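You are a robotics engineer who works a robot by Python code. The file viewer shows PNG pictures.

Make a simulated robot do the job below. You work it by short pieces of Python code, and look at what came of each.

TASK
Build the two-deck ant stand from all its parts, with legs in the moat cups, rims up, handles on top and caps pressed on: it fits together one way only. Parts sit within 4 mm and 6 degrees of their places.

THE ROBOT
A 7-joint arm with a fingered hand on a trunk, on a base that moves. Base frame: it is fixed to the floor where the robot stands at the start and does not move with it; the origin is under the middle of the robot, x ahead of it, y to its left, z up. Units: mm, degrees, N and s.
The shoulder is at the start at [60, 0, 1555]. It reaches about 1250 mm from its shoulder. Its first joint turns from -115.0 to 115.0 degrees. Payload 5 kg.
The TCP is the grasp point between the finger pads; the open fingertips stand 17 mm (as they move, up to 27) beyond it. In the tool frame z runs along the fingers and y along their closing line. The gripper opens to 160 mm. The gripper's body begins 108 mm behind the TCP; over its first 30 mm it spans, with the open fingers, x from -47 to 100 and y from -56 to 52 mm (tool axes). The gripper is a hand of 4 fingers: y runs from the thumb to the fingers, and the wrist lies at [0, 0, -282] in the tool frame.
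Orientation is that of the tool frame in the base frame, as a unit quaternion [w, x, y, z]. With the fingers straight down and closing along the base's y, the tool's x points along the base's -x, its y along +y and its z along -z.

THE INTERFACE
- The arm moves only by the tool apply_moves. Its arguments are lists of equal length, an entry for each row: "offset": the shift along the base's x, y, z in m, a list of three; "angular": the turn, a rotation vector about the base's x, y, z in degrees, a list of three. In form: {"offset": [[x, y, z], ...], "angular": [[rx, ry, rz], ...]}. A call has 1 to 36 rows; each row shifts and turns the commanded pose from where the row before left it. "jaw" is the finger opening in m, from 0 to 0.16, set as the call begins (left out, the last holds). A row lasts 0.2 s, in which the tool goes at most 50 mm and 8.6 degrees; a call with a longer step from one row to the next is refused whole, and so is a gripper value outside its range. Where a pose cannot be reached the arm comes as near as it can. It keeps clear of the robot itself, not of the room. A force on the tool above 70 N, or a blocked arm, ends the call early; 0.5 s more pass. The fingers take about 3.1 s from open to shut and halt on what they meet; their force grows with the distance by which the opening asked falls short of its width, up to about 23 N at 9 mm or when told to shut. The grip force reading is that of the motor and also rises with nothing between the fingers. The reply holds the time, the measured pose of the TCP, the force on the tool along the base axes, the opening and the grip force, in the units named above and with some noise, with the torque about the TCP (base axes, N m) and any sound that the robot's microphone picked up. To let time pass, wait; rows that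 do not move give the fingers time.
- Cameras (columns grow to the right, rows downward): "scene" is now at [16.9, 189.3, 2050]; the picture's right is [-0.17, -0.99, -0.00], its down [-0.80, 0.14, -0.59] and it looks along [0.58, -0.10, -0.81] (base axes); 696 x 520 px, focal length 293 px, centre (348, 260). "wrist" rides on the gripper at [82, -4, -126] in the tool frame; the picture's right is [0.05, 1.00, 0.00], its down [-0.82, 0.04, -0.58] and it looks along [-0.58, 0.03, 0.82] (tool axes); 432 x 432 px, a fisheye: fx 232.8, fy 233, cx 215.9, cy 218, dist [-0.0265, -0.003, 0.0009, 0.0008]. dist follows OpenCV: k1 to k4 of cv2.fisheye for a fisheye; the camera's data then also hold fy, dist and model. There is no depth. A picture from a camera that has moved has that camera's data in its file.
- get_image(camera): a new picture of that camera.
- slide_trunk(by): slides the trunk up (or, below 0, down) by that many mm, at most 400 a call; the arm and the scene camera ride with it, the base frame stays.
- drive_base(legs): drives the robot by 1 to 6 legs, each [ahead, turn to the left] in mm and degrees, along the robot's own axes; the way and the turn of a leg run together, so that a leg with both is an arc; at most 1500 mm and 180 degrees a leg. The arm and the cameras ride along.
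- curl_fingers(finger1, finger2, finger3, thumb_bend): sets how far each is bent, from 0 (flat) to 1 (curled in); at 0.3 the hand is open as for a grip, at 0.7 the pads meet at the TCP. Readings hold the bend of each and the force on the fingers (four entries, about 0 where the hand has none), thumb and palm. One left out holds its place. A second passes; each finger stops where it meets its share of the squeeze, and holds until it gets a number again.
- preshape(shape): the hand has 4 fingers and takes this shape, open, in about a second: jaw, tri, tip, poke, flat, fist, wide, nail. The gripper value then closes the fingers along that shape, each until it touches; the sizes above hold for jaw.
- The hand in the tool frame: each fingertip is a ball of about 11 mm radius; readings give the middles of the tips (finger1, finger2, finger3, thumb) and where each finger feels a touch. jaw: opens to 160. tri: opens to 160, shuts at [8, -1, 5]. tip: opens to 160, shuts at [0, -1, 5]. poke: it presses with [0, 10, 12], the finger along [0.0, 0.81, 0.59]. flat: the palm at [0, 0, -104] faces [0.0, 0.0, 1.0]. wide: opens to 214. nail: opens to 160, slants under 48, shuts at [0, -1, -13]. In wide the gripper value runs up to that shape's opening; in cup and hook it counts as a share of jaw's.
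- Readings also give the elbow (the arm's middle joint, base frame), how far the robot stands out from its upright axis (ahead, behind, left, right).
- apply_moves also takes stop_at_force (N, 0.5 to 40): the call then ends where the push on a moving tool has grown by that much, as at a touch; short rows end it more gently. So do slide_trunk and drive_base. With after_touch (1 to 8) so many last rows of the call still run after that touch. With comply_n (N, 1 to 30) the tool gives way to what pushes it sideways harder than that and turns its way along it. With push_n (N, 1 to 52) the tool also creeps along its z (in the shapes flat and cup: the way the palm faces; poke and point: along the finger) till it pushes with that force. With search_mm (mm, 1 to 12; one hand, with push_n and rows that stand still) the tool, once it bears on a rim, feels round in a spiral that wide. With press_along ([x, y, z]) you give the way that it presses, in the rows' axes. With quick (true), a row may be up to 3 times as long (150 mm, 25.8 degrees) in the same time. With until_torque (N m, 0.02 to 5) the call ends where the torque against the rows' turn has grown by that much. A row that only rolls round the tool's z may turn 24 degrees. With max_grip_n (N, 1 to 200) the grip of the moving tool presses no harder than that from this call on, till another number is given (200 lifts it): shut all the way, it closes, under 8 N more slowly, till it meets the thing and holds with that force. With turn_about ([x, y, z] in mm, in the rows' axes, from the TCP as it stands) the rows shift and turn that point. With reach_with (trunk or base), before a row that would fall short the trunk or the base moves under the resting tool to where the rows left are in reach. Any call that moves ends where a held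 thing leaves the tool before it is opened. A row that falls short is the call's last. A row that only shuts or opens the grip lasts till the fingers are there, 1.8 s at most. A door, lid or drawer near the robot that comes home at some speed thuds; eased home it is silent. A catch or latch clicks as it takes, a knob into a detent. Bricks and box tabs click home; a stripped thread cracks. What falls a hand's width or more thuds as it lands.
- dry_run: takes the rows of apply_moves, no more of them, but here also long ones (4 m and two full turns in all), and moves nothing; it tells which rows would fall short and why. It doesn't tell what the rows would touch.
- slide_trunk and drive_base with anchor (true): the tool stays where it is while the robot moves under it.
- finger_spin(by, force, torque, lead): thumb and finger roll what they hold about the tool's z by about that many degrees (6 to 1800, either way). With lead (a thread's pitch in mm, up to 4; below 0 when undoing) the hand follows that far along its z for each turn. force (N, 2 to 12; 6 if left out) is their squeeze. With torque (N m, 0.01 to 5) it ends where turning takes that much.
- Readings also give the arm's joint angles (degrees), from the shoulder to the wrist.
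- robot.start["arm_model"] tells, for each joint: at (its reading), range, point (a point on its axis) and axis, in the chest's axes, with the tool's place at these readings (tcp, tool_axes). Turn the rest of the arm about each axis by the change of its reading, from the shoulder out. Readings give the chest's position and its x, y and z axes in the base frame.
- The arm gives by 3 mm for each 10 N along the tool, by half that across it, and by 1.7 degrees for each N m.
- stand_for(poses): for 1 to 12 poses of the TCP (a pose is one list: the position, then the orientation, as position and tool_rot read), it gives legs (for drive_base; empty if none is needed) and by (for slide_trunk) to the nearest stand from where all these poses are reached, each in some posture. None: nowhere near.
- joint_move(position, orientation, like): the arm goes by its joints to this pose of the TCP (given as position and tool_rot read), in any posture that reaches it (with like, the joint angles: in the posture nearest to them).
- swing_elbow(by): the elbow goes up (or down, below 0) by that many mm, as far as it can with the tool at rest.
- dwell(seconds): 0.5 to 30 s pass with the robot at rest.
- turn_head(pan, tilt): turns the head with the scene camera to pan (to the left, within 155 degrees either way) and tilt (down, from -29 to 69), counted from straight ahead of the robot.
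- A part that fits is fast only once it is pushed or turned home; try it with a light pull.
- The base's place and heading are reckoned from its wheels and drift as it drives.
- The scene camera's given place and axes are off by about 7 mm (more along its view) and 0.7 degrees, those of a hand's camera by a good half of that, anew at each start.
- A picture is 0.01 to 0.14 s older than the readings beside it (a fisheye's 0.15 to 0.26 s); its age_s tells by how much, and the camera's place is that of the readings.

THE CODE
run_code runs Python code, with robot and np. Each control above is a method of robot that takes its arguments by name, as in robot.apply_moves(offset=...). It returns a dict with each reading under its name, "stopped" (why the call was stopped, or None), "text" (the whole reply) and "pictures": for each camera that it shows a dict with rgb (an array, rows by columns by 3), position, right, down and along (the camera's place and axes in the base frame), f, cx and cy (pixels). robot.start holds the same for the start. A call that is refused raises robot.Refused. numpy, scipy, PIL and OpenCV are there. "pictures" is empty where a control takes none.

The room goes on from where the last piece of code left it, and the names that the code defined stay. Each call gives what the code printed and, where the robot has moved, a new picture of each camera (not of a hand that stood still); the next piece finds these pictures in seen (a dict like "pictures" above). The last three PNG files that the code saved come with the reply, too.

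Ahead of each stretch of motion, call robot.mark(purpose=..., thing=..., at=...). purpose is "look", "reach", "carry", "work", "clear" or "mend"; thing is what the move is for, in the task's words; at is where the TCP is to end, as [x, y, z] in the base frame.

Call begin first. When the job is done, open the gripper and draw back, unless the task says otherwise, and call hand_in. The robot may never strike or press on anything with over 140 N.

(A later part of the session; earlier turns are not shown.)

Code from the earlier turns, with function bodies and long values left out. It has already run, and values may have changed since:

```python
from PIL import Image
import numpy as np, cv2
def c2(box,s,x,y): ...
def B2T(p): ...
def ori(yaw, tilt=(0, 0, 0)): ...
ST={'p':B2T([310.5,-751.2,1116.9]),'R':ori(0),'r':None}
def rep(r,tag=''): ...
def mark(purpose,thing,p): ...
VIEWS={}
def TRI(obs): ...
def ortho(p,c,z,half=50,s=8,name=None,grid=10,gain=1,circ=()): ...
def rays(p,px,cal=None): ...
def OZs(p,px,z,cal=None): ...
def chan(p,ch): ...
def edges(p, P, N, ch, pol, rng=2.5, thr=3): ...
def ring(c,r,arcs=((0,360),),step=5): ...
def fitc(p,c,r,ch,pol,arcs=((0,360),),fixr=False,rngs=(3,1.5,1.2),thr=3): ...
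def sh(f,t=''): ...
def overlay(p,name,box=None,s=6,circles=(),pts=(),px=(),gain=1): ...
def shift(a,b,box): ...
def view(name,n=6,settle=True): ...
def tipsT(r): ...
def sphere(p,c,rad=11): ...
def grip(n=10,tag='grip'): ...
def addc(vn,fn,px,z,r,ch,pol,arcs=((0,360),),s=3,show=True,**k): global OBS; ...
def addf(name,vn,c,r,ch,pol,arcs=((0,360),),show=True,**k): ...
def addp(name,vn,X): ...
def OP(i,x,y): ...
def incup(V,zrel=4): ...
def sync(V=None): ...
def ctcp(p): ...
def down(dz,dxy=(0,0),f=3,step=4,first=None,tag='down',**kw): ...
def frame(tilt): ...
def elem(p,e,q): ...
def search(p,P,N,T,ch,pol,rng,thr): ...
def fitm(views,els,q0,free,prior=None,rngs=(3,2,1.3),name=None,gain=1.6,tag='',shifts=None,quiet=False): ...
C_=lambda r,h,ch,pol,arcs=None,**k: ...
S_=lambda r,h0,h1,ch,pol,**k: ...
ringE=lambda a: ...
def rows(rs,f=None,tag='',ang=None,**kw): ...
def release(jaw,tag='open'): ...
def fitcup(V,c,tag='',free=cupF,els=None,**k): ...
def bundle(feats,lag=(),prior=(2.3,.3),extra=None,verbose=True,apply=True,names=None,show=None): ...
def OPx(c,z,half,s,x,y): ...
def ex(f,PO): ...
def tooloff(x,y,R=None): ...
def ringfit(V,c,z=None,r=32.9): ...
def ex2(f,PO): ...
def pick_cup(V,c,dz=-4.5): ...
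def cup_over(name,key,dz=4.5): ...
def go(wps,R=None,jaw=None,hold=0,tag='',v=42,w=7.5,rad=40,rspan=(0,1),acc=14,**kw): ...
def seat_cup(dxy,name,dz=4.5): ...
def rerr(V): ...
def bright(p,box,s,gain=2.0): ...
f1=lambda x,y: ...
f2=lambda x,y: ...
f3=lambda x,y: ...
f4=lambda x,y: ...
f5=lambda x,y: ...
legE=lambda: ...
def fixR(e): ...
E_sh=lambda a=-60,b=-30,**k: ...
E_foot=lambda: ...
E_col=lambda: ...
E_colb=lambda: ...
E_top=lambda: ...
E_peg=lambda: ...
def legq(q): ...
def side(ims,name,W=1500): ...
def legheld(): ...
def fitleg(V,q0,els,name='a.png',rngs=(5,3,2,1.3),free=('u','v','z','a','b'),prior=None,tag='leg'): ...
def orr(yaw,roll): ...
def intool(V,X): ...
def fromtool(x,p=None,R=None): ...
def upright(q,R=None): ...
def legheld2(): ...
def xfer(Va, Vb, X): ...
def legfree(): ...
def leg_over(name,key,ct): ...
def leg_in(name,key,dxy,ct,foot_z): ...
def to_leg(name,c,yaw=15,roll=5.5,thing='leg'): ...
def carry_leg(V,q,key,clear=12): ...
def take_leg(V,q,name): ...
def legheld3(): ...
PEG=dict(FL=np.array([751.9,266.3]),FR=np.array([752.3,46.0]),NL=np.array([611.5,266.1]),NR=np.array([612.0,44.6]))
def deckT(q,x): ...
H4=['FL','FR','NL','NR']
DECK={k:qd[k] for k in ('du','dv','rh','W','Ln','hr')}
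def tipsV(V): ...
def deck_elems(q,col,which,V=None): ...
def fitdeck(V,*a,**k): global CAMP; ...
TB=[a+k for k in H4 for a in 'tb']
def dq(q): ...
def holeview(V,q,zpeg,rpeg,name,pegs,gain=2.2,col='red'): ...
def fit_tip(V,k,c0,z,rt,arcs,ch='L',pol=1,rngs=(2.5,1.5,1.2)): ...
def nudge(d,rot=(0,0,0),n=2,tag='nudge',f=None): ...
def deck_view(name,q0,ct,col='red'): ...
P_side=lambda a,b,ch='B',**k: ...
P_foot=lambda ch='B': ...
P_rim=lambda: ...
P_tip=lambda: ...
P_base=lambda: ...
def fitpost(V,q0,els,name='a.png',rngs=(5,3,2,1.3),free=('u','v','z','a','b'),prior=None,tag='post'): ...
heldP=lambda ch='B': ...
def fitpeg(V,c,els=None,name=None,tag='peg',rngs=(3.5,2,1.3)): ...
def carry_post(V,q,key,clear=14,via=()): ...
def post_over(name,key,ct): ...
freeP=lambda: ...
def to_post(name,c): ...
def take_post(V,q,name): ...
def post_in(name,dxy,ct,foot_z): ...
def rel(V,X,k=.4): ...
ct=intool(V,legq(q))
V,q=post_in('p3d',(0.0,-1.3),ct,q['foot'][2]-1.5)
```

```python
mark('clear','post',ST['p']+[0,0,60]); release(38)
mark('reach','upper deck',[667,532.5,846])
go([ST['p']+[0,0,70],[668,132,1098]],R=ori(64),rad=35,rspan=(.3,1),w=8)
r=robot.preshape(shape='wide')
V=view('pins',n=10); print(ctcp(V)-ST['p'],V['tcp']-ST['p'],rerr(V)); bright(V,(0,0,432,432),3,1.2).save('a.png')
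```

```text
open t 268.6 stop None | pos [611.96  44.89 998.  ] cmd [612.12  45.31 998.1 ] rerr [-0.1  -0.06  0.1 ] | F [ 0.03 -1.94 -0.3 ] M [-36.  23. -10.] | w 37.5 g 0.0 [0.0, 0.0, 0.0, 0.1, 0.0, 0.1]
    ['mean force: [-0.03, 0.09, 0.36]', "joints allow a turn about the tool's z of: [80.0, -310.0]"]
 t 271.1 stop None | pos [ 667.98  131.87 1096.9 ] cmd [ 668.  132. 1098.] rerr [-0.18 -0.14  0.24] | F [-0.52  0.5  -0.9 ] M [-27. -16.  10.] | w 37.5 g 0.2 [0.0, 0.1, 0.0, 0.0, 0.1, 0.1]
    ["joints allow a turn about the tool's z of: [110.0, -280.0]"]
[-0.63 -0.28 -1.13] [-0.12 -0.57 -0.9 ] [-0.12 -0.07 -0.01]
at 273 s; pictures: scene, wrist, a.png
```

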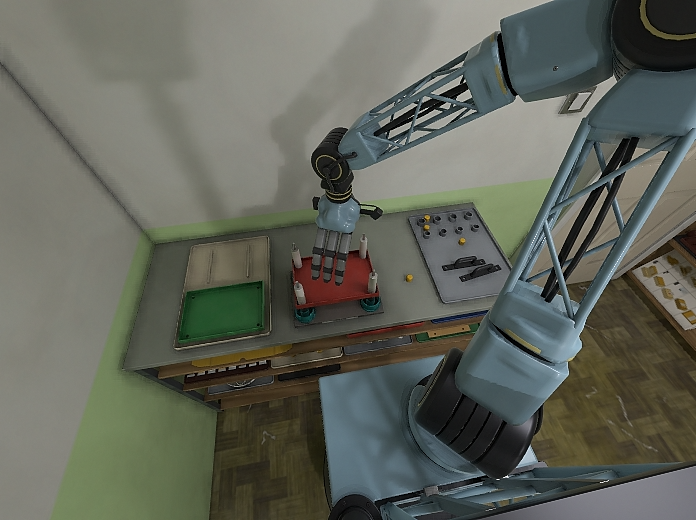

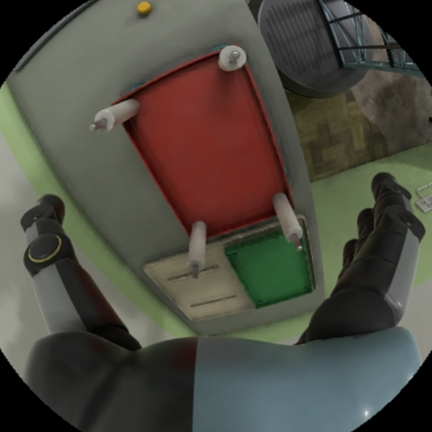

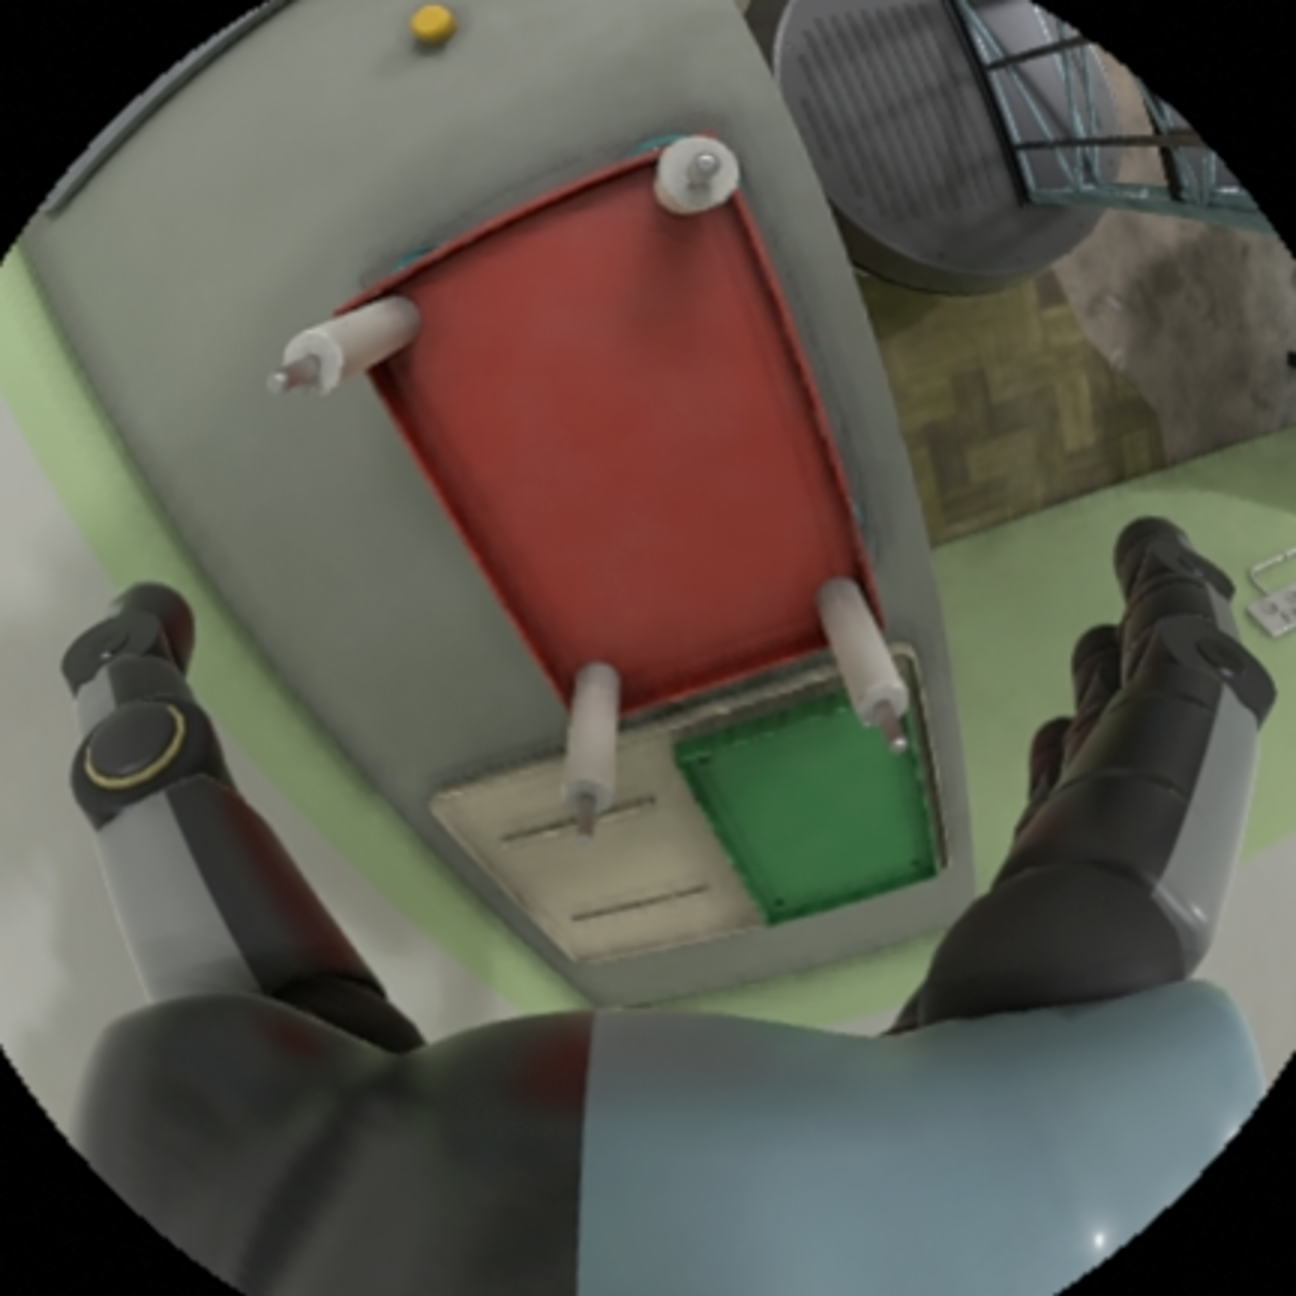

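```python
PIN={}; ims=[]
for k in H4:
    els=[C_('rb',-.4,'B',-1,((-110,110),)),P_foot(),P_base()] if k=='NR' else [P_side(-84,-6),P_rim(),P_foot(),P_base()]
    q=fitpost(V,dict(u=PEG[k][0],v=PEG[k][1],z=1004),els,free=('u','v'),name=None,tag=k,rngs=(3,2,1.3))
    q2_=fitpost(V,dict(u=PEG[k][0],v=PEG[k][1],z=1004),els,free=('u','v','z','a','b'),prior={'z':.8,'a':1,'b':1},name=None,tag='   ',rngs=(3,2,1.3))
    PIN[k]=np.array([q['u'],q['v']])
    ims.append(overlay(V,None,pts=[elem(V,e,q)[0] for e in els]+[ring((q['u'],q['v'],1030),3.2,step=30)[0]],gain=1.3))
side(ims,'a.png')
for vn in ('p3c','p3d'): fitpost(VIEWS[vn],dict(u=752,v=46,z=1004),[P_side(-50,-6),P_rim(),P_base()],free=('u','v'),name=None,tag='FR '+vn,rngs=(3,2,1.3))
print('tip',TRI([(V,*c2((0,0),3,279,381)),(VIEWS['p3c'],148.7,311)]))
```

```text
FL u=752.06(0.36) v=265.45(0.44) med 0.20 [24, 10, 12, 8]
    u=752.63(0.80) v=265.95(1.19) z=1004.25(1.09) a=0.69(0.56) b=0.72(0.58) med 0.17 [24, 10, 12, 8]
FR u=752.80(0.36) v=45.55(0.20) med 0.25 [21, 9, 11, 8]
    u=753.10(0.95) v=45.77(0.30) z=1004.38(1.63) a=0.48(0.40) b=0.34(0.33) med 0.16 [21, 10, 12, 8]
NL u=612.11(0.25) v=265.91(0.48) med 0.32 [24, 14, 12, 8]
    u=612.88(0.39) v=260.70(2.60) z=1009.93(2.71) a=0.33(0.35) b=-0.10(0.70) med 0.08 [24, 14, 12, 8]
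NR u=612.28(0.15) v=45.44(0.16) med 0.08 [37, 12, 4]
    u=612.28(0.32) v=45.46(0.21) z=1004.41(1.75) a=-0.26(0.31) b=0.08(0.32) med 0.09 [37, 12, 4]
FR p3c u=754.41(0.42) v=45.15(0.22) med 0.12 [13, 14, 8]
FR p3d u=753.22(0.58) v=45.60(0.23) med 0.13 [15, 12, 8]
tip (array([ 752.39,   45.48, 1030.09]), [0.1, 0.1])
at 273 s; pictures: a.png
```

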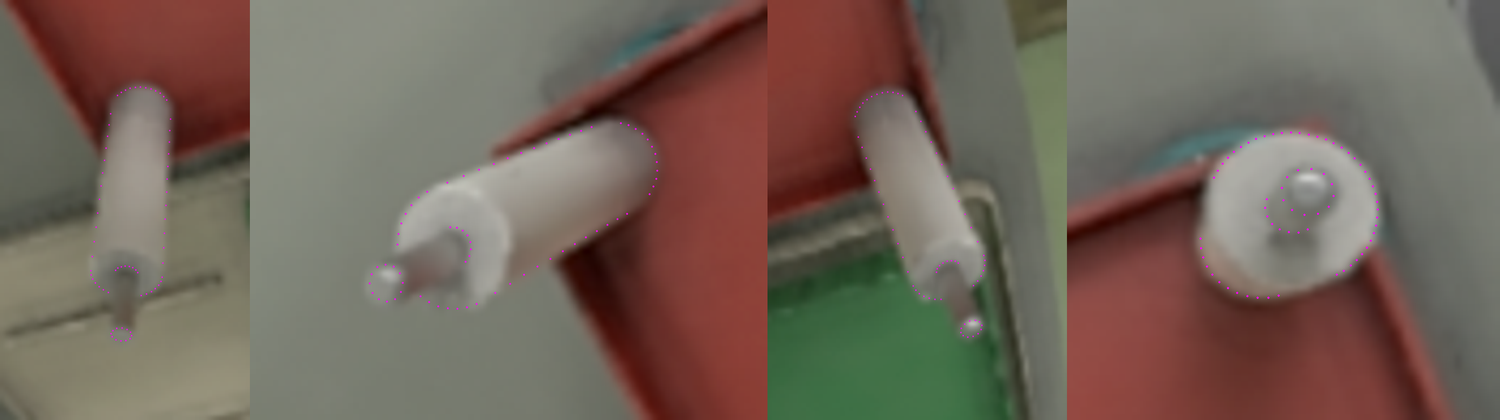

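```python
PIN=dict(FL=np.array([752.1,265.6]),FR=np.array([752.8,45.6]),NL=np.array([612.3,266.0]),NR=np.array([612.3,45.4]))
r=go([[667,400,1090],[667,532.5,1010],[667,532.5,872]],R=orr(90,1.0),rad=60,rspan=(0,.5),jaw=188,acc=10); print(r['joint angles'])
V=view('d2a'); print(V['r']['fingertips'],V['r']['width'],ctcp(V)-ST['p'],V['tcp']-ST['p'],rerr(V))
qg=fitdeck(V,dict(DECK,u=666.7,v=532.5,z=835.6,rh=4.7,th=4.2),['u','v','z','rz','rh'],'green',H4+['wF','wN','wL'],name='b.png')
print(tipsV(V),'walls',qg['u']-90.7,qg['u']+90.7)
overlay(V,'a.png',(0,0,432,432),2.6,pts=[sphere(V,x)[0] for x in tipsV(V)]+[np.array([[562.4,v,835] for v in range(420,660,6)])],gain=1.5)
```

```text
t 276.4 stop None | pos [666.72 532.85 868.6 ] cmd [667.  532.5 872. ] rerr [-0.11 -0.03 -0.02] | F [ 0.41 -0.01 -0.2 ] M [-17. -14.   0.] | w 188.9 g 0.0 [0.0, 0.0, 0.0, 0.0, 0.0, 0.0]
    ["joints allow a turn about the tool's z of: [110.0, -270.0]"]
[-14.4, 65.6, 52.4, 95.8, 117.4, -53.4, 92.3]
[[30.3, 104.8, -1.3], [-0.1, 105.6, -3.1], [-29.5, 104.4, -3.2], [-0.7, -106.7, -5.4]] 188.9 [ 0.09  0.39 -2.65] [-0.46  0.21 -3.2 ] [ 0.1   0.   -0.16]
deck u=668.99(0.10) v=531.48(0.15) z=835.42(0.13) rz=0.03(0.05) rh=4.70(0.12) med 0.19 [24, 24, 24, 24, 24, 24, 24]
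[[562.24 502.88 872.43]
 [561.56 533.27 874.3 ]
 [562.84 562.67 874.43]
 [773.87 533.29 872.88]] walls 578.2865463095001 759.6865463095002
at 277 s; pictures: scene, wrist, b.png, a.png
```

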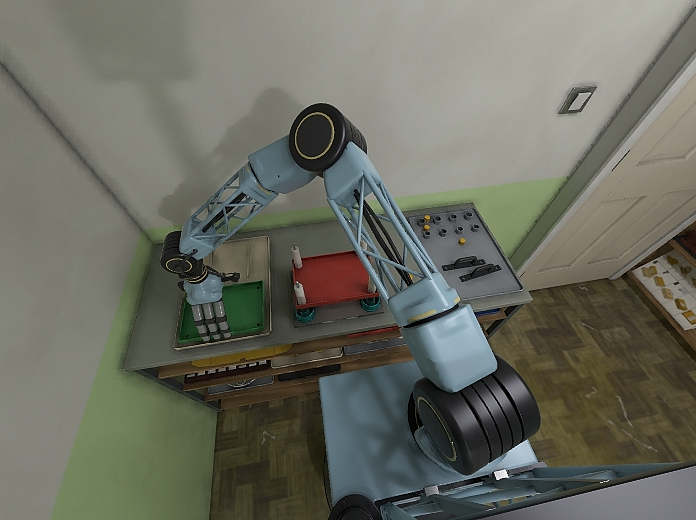

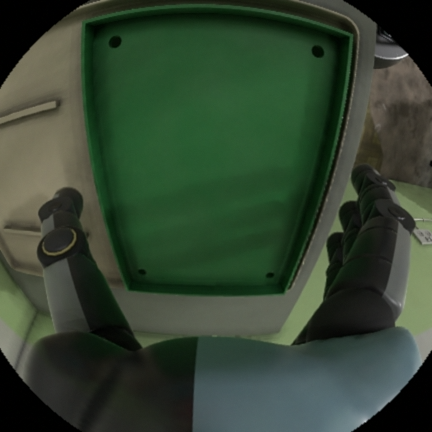

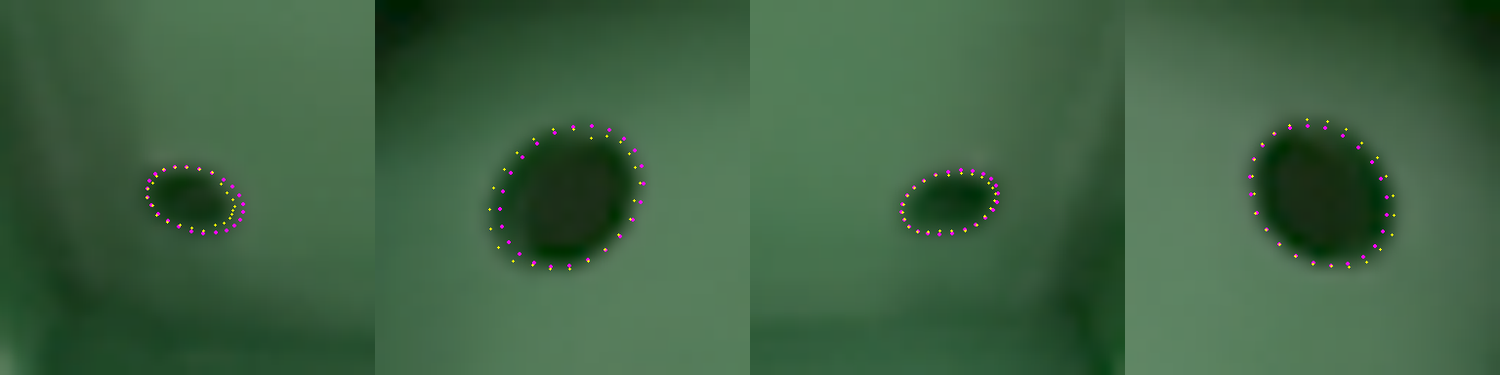

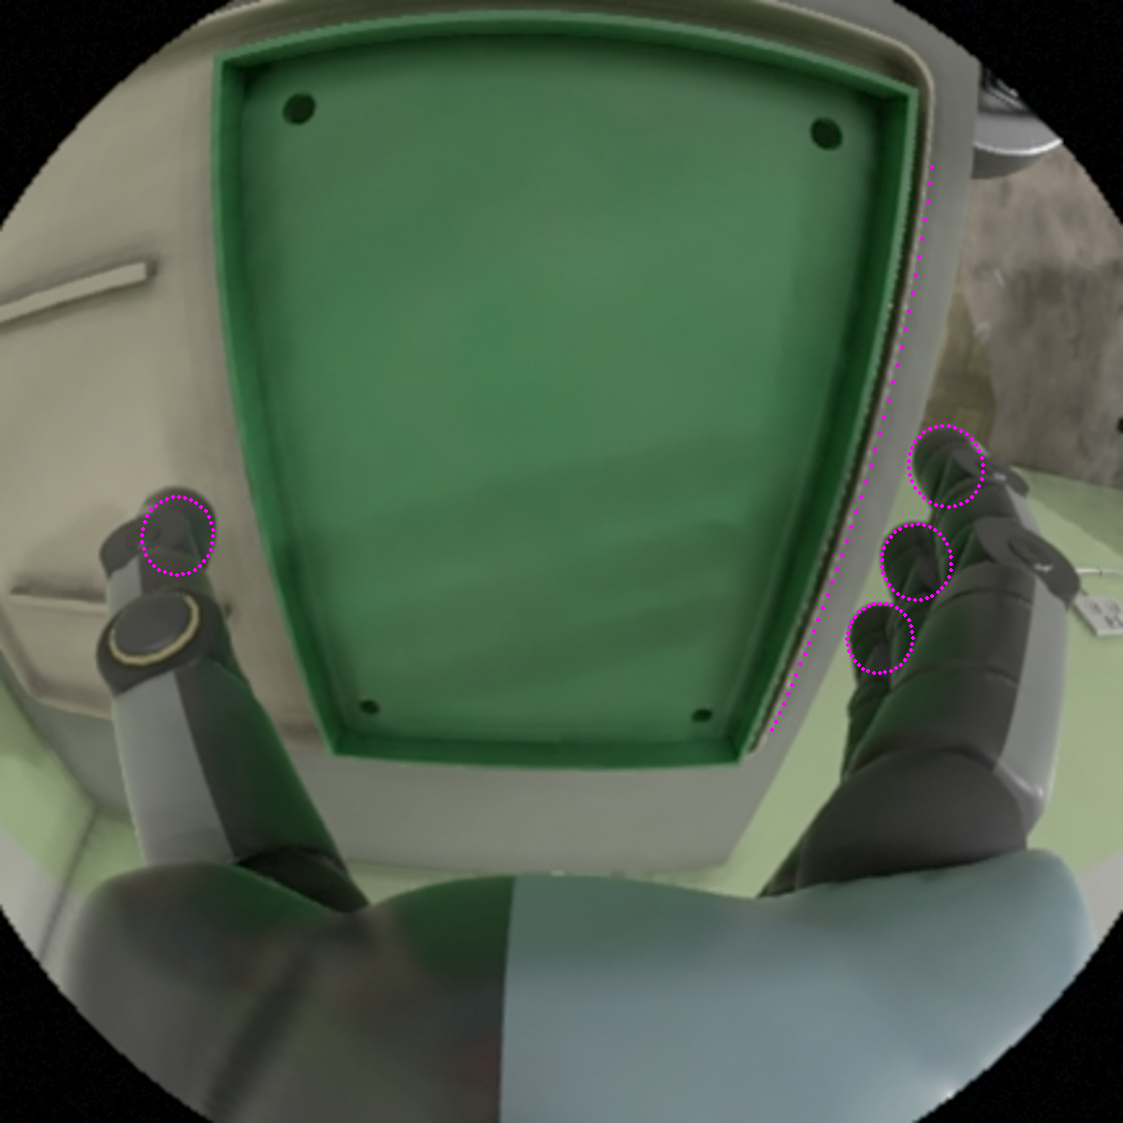

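```python
r=down(27,(2.0,-0.8),f=3,first=3,step=4)
mark('carry','upper deck',[682,155.7,1016])
r=grip(20)
if r['grasp_force']>12 and r['width']>175:
    r=rows([[0,0,2],[0,0,3],[0,0,4],[0,0,4],[0,0,0]],tag='lift')
    V=view('d2b'); rep(V['r']); print(V['r']['fingertips'])
    q2=fitdeck(V,dict(qg,z=qg['z']+11.5,rh=4.9),['u','v','z','rz','rx','ry'],'green',TB[2:4]+TB[6:]+['tFL','tNL','wF','wN','wL'],rngs=(6,4,2.5,1.3)); print(ctcp(V))
    overlay(V,'a.png',(50,0,400,330),3.5,pts=[e[0] for e in deck_elems(q2,'green',TB+['wF','wN','wL'])],gain=1.6)
```

```text
down t 278.9 stop None | pos [669.57 531.14 844.4 ] cmd [669.  531.7 845. ] rerr [ 0.05 -0.02 -0.02] | F [-0.37 -0.19  0.6 ] M [-10.  -2.   0.] | w 188.9 g 0.1 [0.1, 0.0, 0.0, 0.0, 0.0, 0.1]
    ["joints allow a turn about the tool's z of: [110.0, -270.0]"]
grip t 280.2 stop None | pos [668.47 530.99 845.3 ] cmd [669.  531.7 845. ] rerr [0.04 0.15 0.05] | F [0.9  1.02 2.  ] M [12. 85. 20.] | w 182.8 g 20.3 [6.8, 4.8, 7.4, 0.0, 19.0, 0.0]
    ['mean force: [-0.53, -0.04, 1.39]', 'touch: [[29.6, 88.6, -5.1], [0.9, 89.1, -4.8], [-30.2, 89.0, -5.0], [0.1, -91.5, -8.9]]', "joints allow a turn about the tool's z of: [110.0, -270.0]"]
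    tips [[30.2, 98.8, 1.0], [-0.3, 99.0, 1.0], [-30.6, 98.5, 0.5], [-0.5, -102.1, -2.6]]
lift t 281.4 stop None | pos [669.1  532.27 857.2 ] cmd [669.  531.7 858. ] rerr [ 0.05 -0.02 -0.11] | F [ 0.17  1.06 -2.4 ] M [-40.  42.  20.] | w 182.3 g 20.1 [6.9, 5.1, 7.1, 0.0, 19.3, 0.0]
    ['touch: [[30.5, 88.6, -4.7], [0.2, 88.1, -4.9], [-30.2, 88.9, -4.9], [0.0, -90.5, -7.6]]', "joints allow a turn about the tool's z of: [110.0, -270.0]"]
 t 281.9 stop None | pos [669.08 532.36 857.  ] cmd [669.  531.7 858. ] rerr [-0.02 -0.11 -0.11] | F [ 0.3  -0.86 -3.3 ] M [-10.  -2.   0.] | w 182.3 g 20.0 [6.9, 5.1, 7.1, 0.1, 19.3, 0.1]
    ['mean force: [0.05, 0.04, -2.78]', 'touch: [[30.7, 89.0, -4.7], [0.6, 89.2, -5.3], [-30.1, 88.6, -5.2], [0.2, -91.3, -8.2]]']
[[30.2, 98.8, 1.0], [-0.3, 99.0, 1.0], [-29.5, 98.7, 2.3], [-0.5, -102.1, -2.6]]
deck u=670.04(0.21) v=530.65(0.18) z=847.91(0.12) rz=0.16(0.07) rx=-0.15(0.08) ry=-0.10(0.18) med 0.30 [12, 12, 12, 9, 10, 12, 24, 24, 24]
[669.03 531.2  857.13]
at 282 s; pictures: scene, wrist, a.png
```

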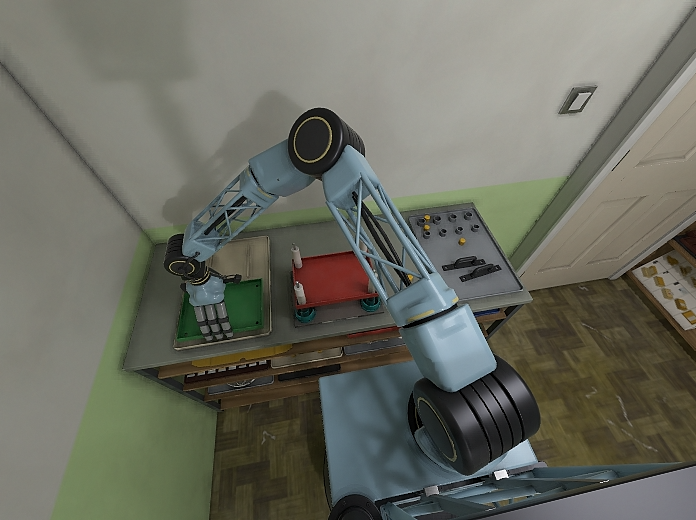

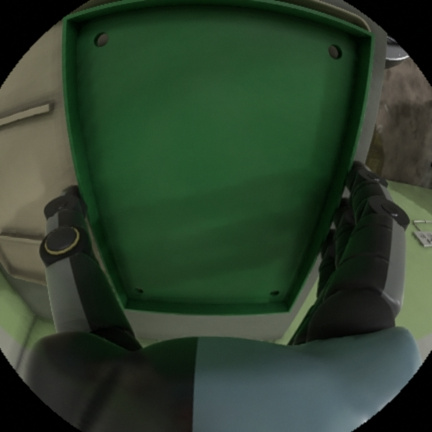

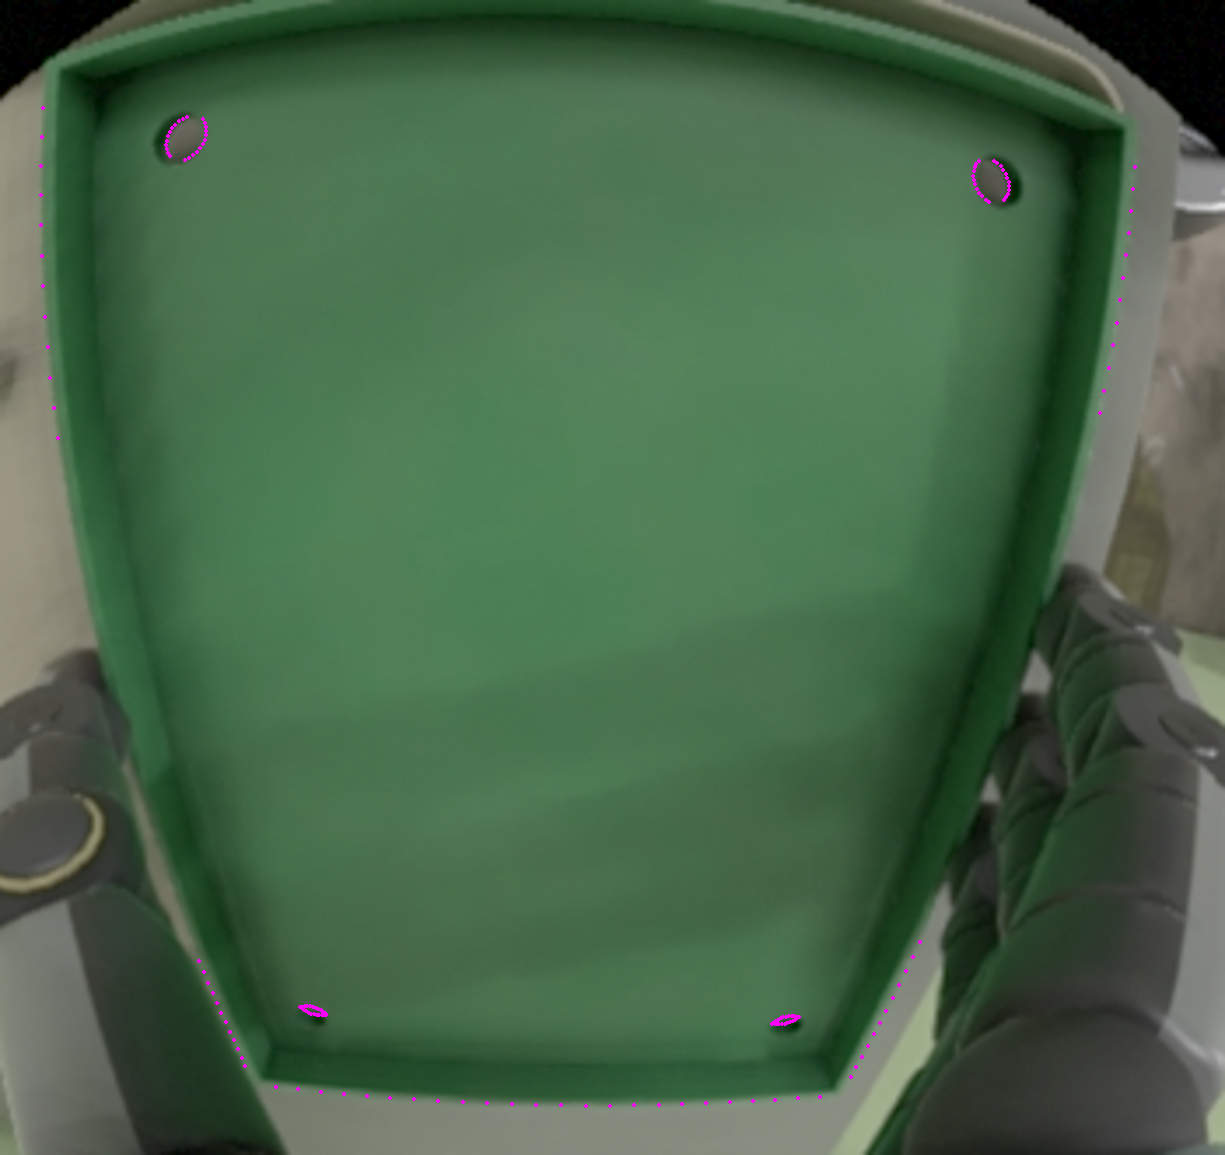

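```python
V=VIEWS['d2b']
PC=np.mean([PIN[k] for k in PIN],0); print(PC)
dct=intool(V,dq(q2)); Rn=ST['R']
tgt=np.r_[PC,1030.5+5+4.2]-B2T(Rn.apply(dct)); print(dct,tgt)
mark('carry','upper deck',tgt-[0,0,31])
go([ST['p']+[0,0,70],[674,490,tgt[2]+48],tgt+[0,0,48],tgt],rad=40,v=36,acc=8,tag='carry')
V,q3=deck_view('d2c',q2,dct,'green')
holeview(V,q3,1030.5,3.5,'a.png',PIN,col='green')
Image.fromarray(V['rgb']).resize((1296,1296),Image.BICUBIC).save('b.png')
```

```text
[682.38 155.65]
[ 0.55 -1.17  9.2 ] [ 681.37  156.2  1048.92]
carry t 286.5 stop None | pos [ 681.75  153.87 1048.  ] cmd [ 681.37  156.2  1048.92] rerr [ 0.05 -0.02 -0.11] | F [ 0.38  0.6  -2.7 ] M [  0.   0. -50.] | w 178.0 g 19.5 [7.7, 4.5, 6.7, 0.0, 18.9, 0.1]
    ['touch: [[30.7, 89.6, -3.8], [0.4, 89.0, -4.4], [-29.4, 88.9, -4.2], [0.0, -91.4, -6.8]]', "joints allow a turn about the tool's z of: [130.0, -260.0]"]
cam-cmd [ 0.32 -1.74 -1.57] read-cmd [ 0.58 -2.29 -0.92] [ 0.18 -0.07 -0.16] F [0.05, 0.0, -2.96] M [-0.02 -0.    0.01]
deck u=683.12(0.17) v=154.00(0.26) z=1037.00(0.11) rz=-0.09(0.08) rx=0.66(0.08) ry=0.08(0.16) med 0.22 [12, 0, 12, 3, 12, 2, 12, 4, 22, 24, 24]
FR hole [ 752.93   43.59 1035.64] peg-hole [-0.13  2.01]
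NR hole [ 612.93   43.82 1035.82] peg-hole [-0.63  1.58]
FL hole [ 753.3   264.17 1038.17] peg-hole [-1.2   1.43]
NL hole [ 613.3   264.41 1038.36] peg-hole [-1.    1.59]
at 287 s; pictures: scene, wrist, a.png, b.png
```

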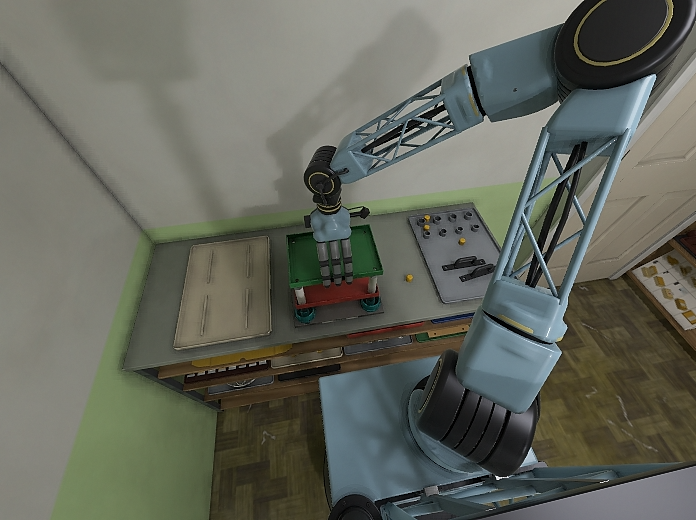

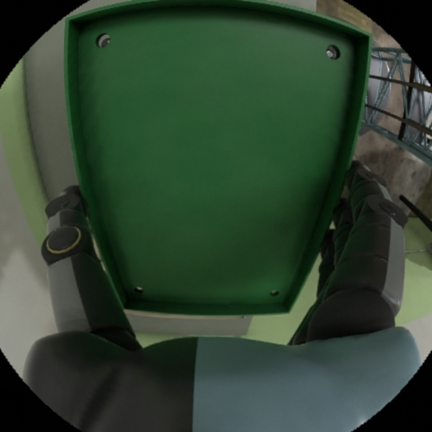

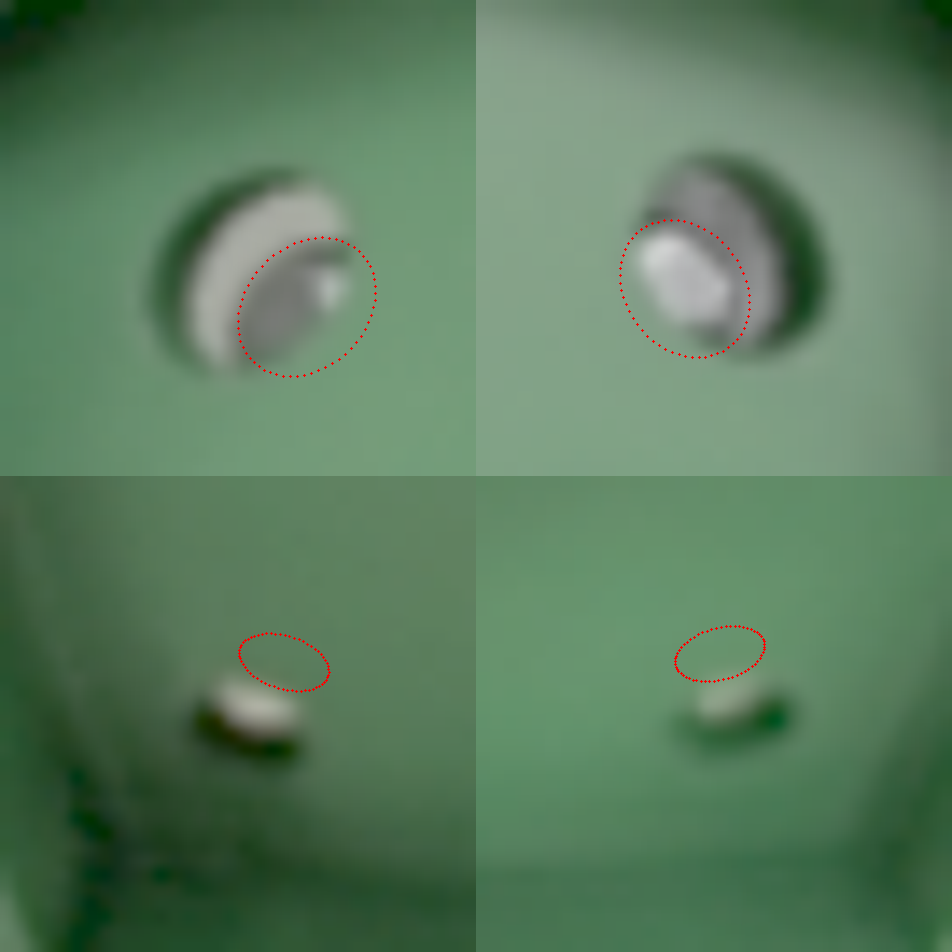

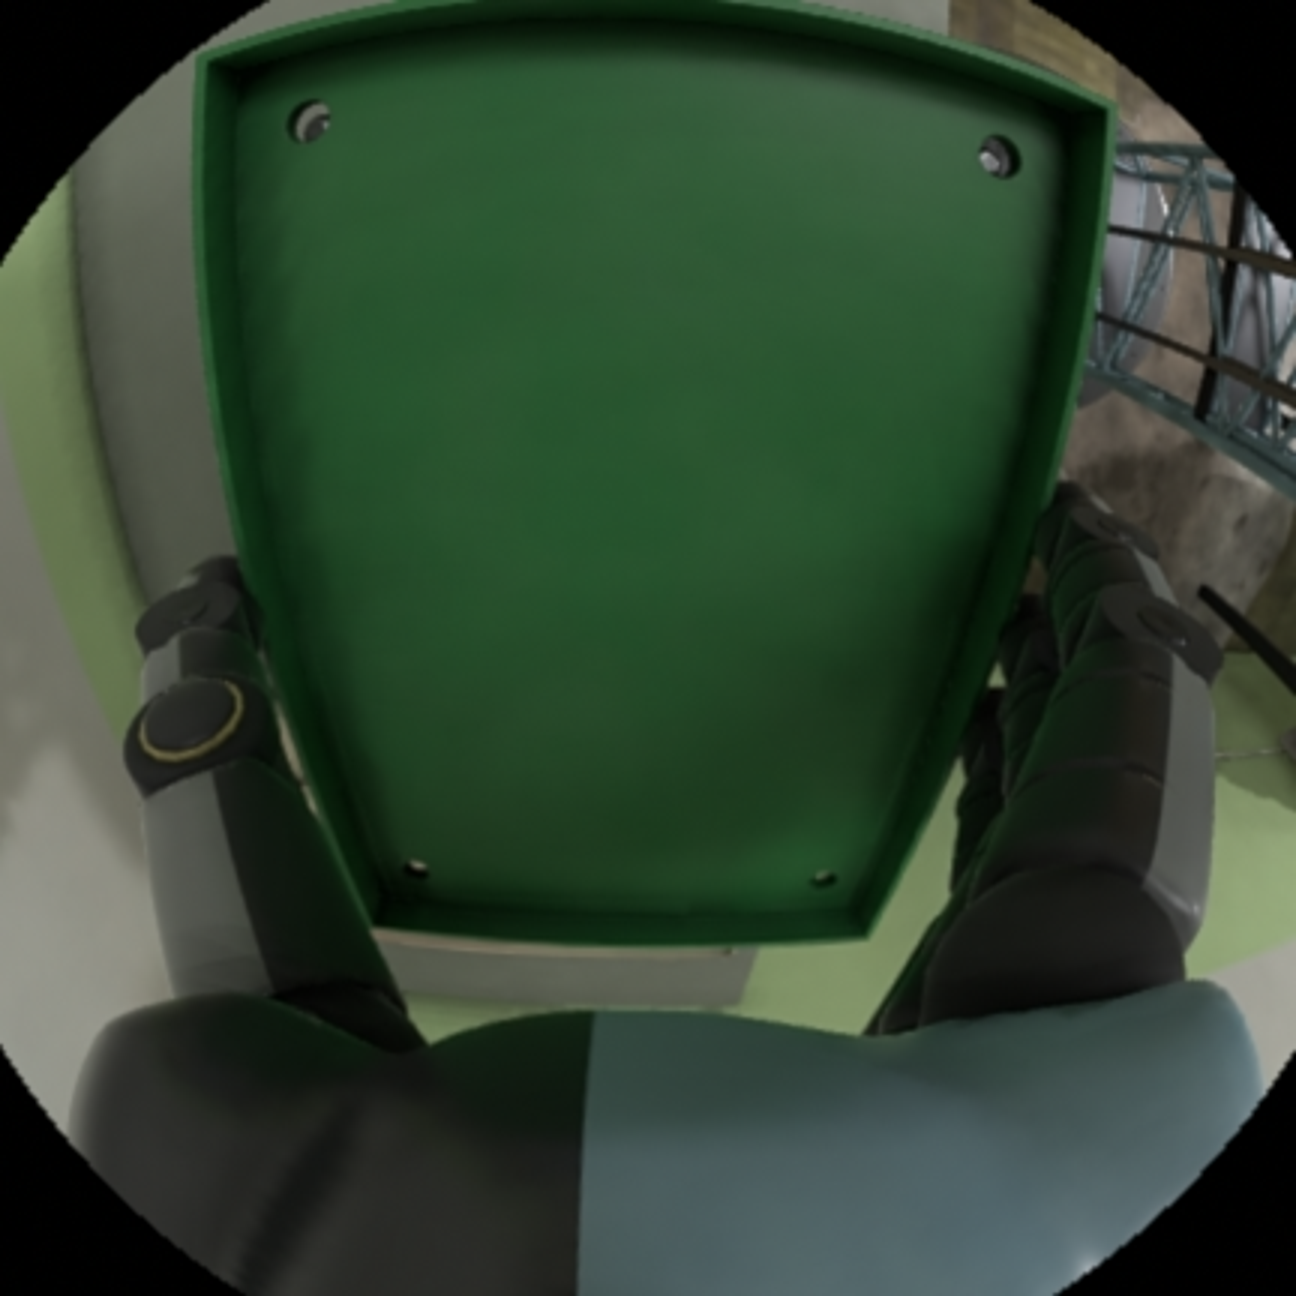

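```python
ims=[]
for k in ('FR','NR'):
    ims.append(ortho(V,PIN[k],1030.5,9,45,None,grid=2,gain=1.6,circ=[(*PIN[k],3.2),(*PIN[k],3.9)]))
side(ims,'a.png')
for nm in [n for n in VIEWS if n.startswith('pins')]: print(nm)
q3b=fitdeck(V,q3,['u','v','z','rz','rx','ry'],'green',TB+['wF','wN','wL'],rngs=(2,1.3),name='b.png')
```

```text
pins
deck u=683.10(0.17) v=154.11(0.25) z=1036.97(0.11) rz=-0.07(0.08) rx=0.63(0.08) ry=0.09(0.16) med 0.20 [12, 0, 12, 2, 12, 1, 12, 3, 23, 24, 24]
Traceback (most recent call last):
  File "code100", line 6, in <module>
    q3b=fitdeck(V,q3,['u','v','z','rz','rx','ry'],'green',TB+['wF','wN','wL'],rngs=(2,1.3),name='b.png')
  File "code73", line 24, in fitdeck
    global CAMP; CAMP=B2T(cam(V)['position']); return _fd(V,*a,**k)
                                                      ~~~^^^^^^^^^^
  File "code68", line 32, in fitdeck
    side(ims,name)
    ~~~~^^^^^^^^^^
  File "code50", line 4, in side
    H=min(i.height for i in ims); im=Image.fromarray(np.hstack([np.array(i.resize((int(i.width*H/i.height),H))) for i in ims]))
ValueError: min() iterable argument is empty
at 287 s; pictures: a.png
```

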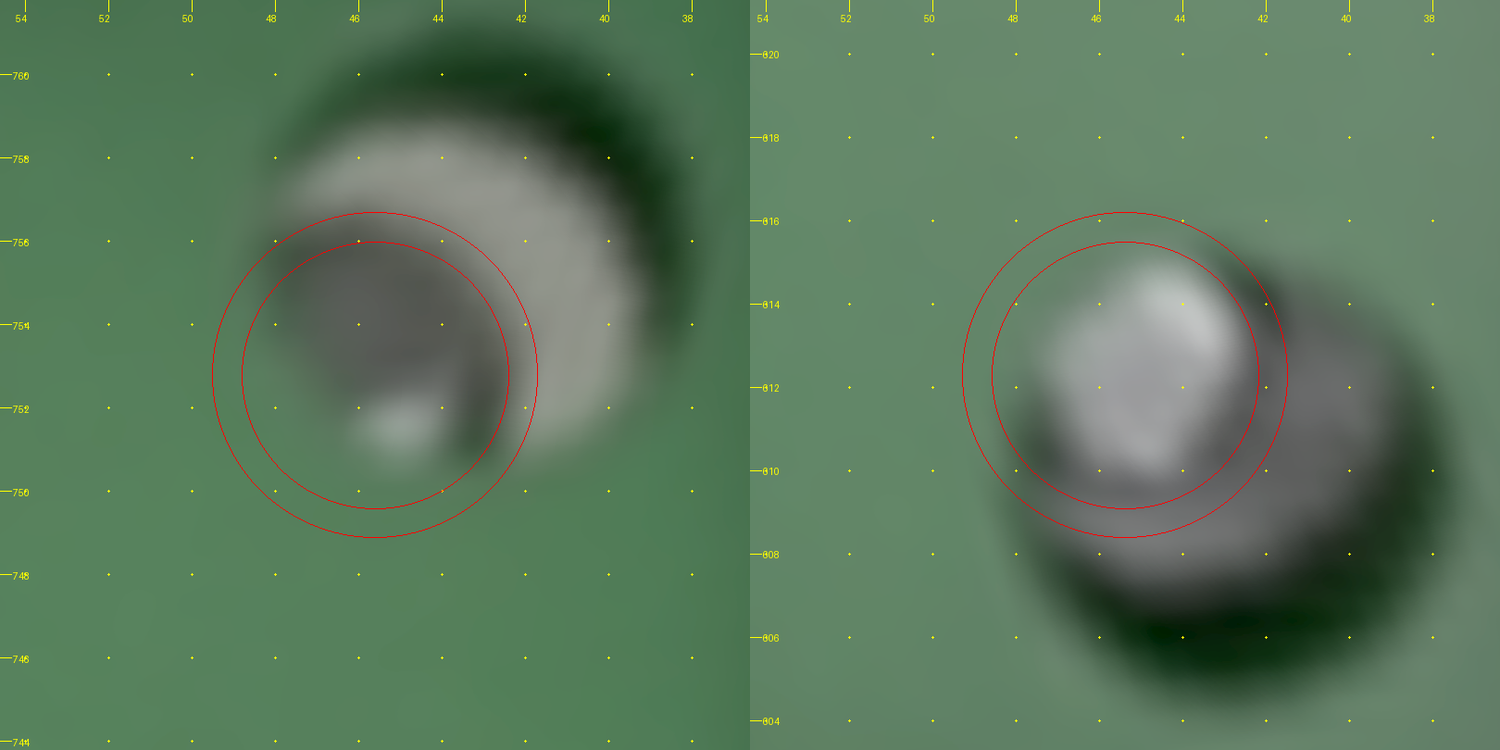

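```python
dct=intool(V,dq(q3))
nudge([-0.4,1.7,-0.6],rot=(-0.6,-0.05,0.17))
V,q4=deck_view('d2d',dict(q3,rx=0,rz=0.1),dct,'green')
holeview(V,q4,1030.5,3.5,'b.png',PIN,col='green')
side([ortho(V,PIN[k],1030.5,9,45,None,grid=2,gain=1.6,circ=[(*PIN[k],3.2),(*PIN[k],3.9)]) for k in ('FR','NR')],'a.png')
```

```text
nudge t 287.8 stop None | pos [ 680.73  156.09 1047.  ] cmd [ 680.97  157.9  1048.32] rerr [-0.54  0.16  0.05] | F [ 0.73 -0.04 -3.  ] M [-17. -14.  20.] | w 179.0 g 20.1 [7.9, 4.1, 7.0, 0.1, 18.9, 0.1]
    ['touch: [[29.4, 88.7, -4.5], [0.6, 88.5, -3.8], [-29.8, 88.9, -4.2], [-0.2, -90.2, -7.0]]', "joints allow a turn about the tool's z of: [130.0, -260.0]"]
cam-cmd [-0.65 -0.81 -1.64] read-cmd [-0.13 -1.37 -1.42] [ 0.16  0.17 -0.31] F [-0.3, 0.12, -2.95] M [ 0.02 -0.02 -0.03]
deck u=681.82(0.18) v=156.26(0.23) z=1036.44(0.11) rz=-0.18(0.07) rx=0.07(0.08) ry=0.33(0.17) med 0.19 [12, 1, 10, 6, 12, 0, 12, 4, 23, 24, 24]
FR hole [ 751.48   45.75 1035.9 ] peg-hole [ 1.32 -0.15]
NR hole [ 611.48   46.18 1036.7 ] peg-hole [ 0.82 -0.78]
FL hole [ 752.16  266.35 1036.18] peg-hole [-0.06 -0.75]
NL hole [ 612.16  266.78 1036.98] peg-hole [ 0.14 -0.78]
at 288 s; pictures: scene, wrist, b.png, a.png
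```

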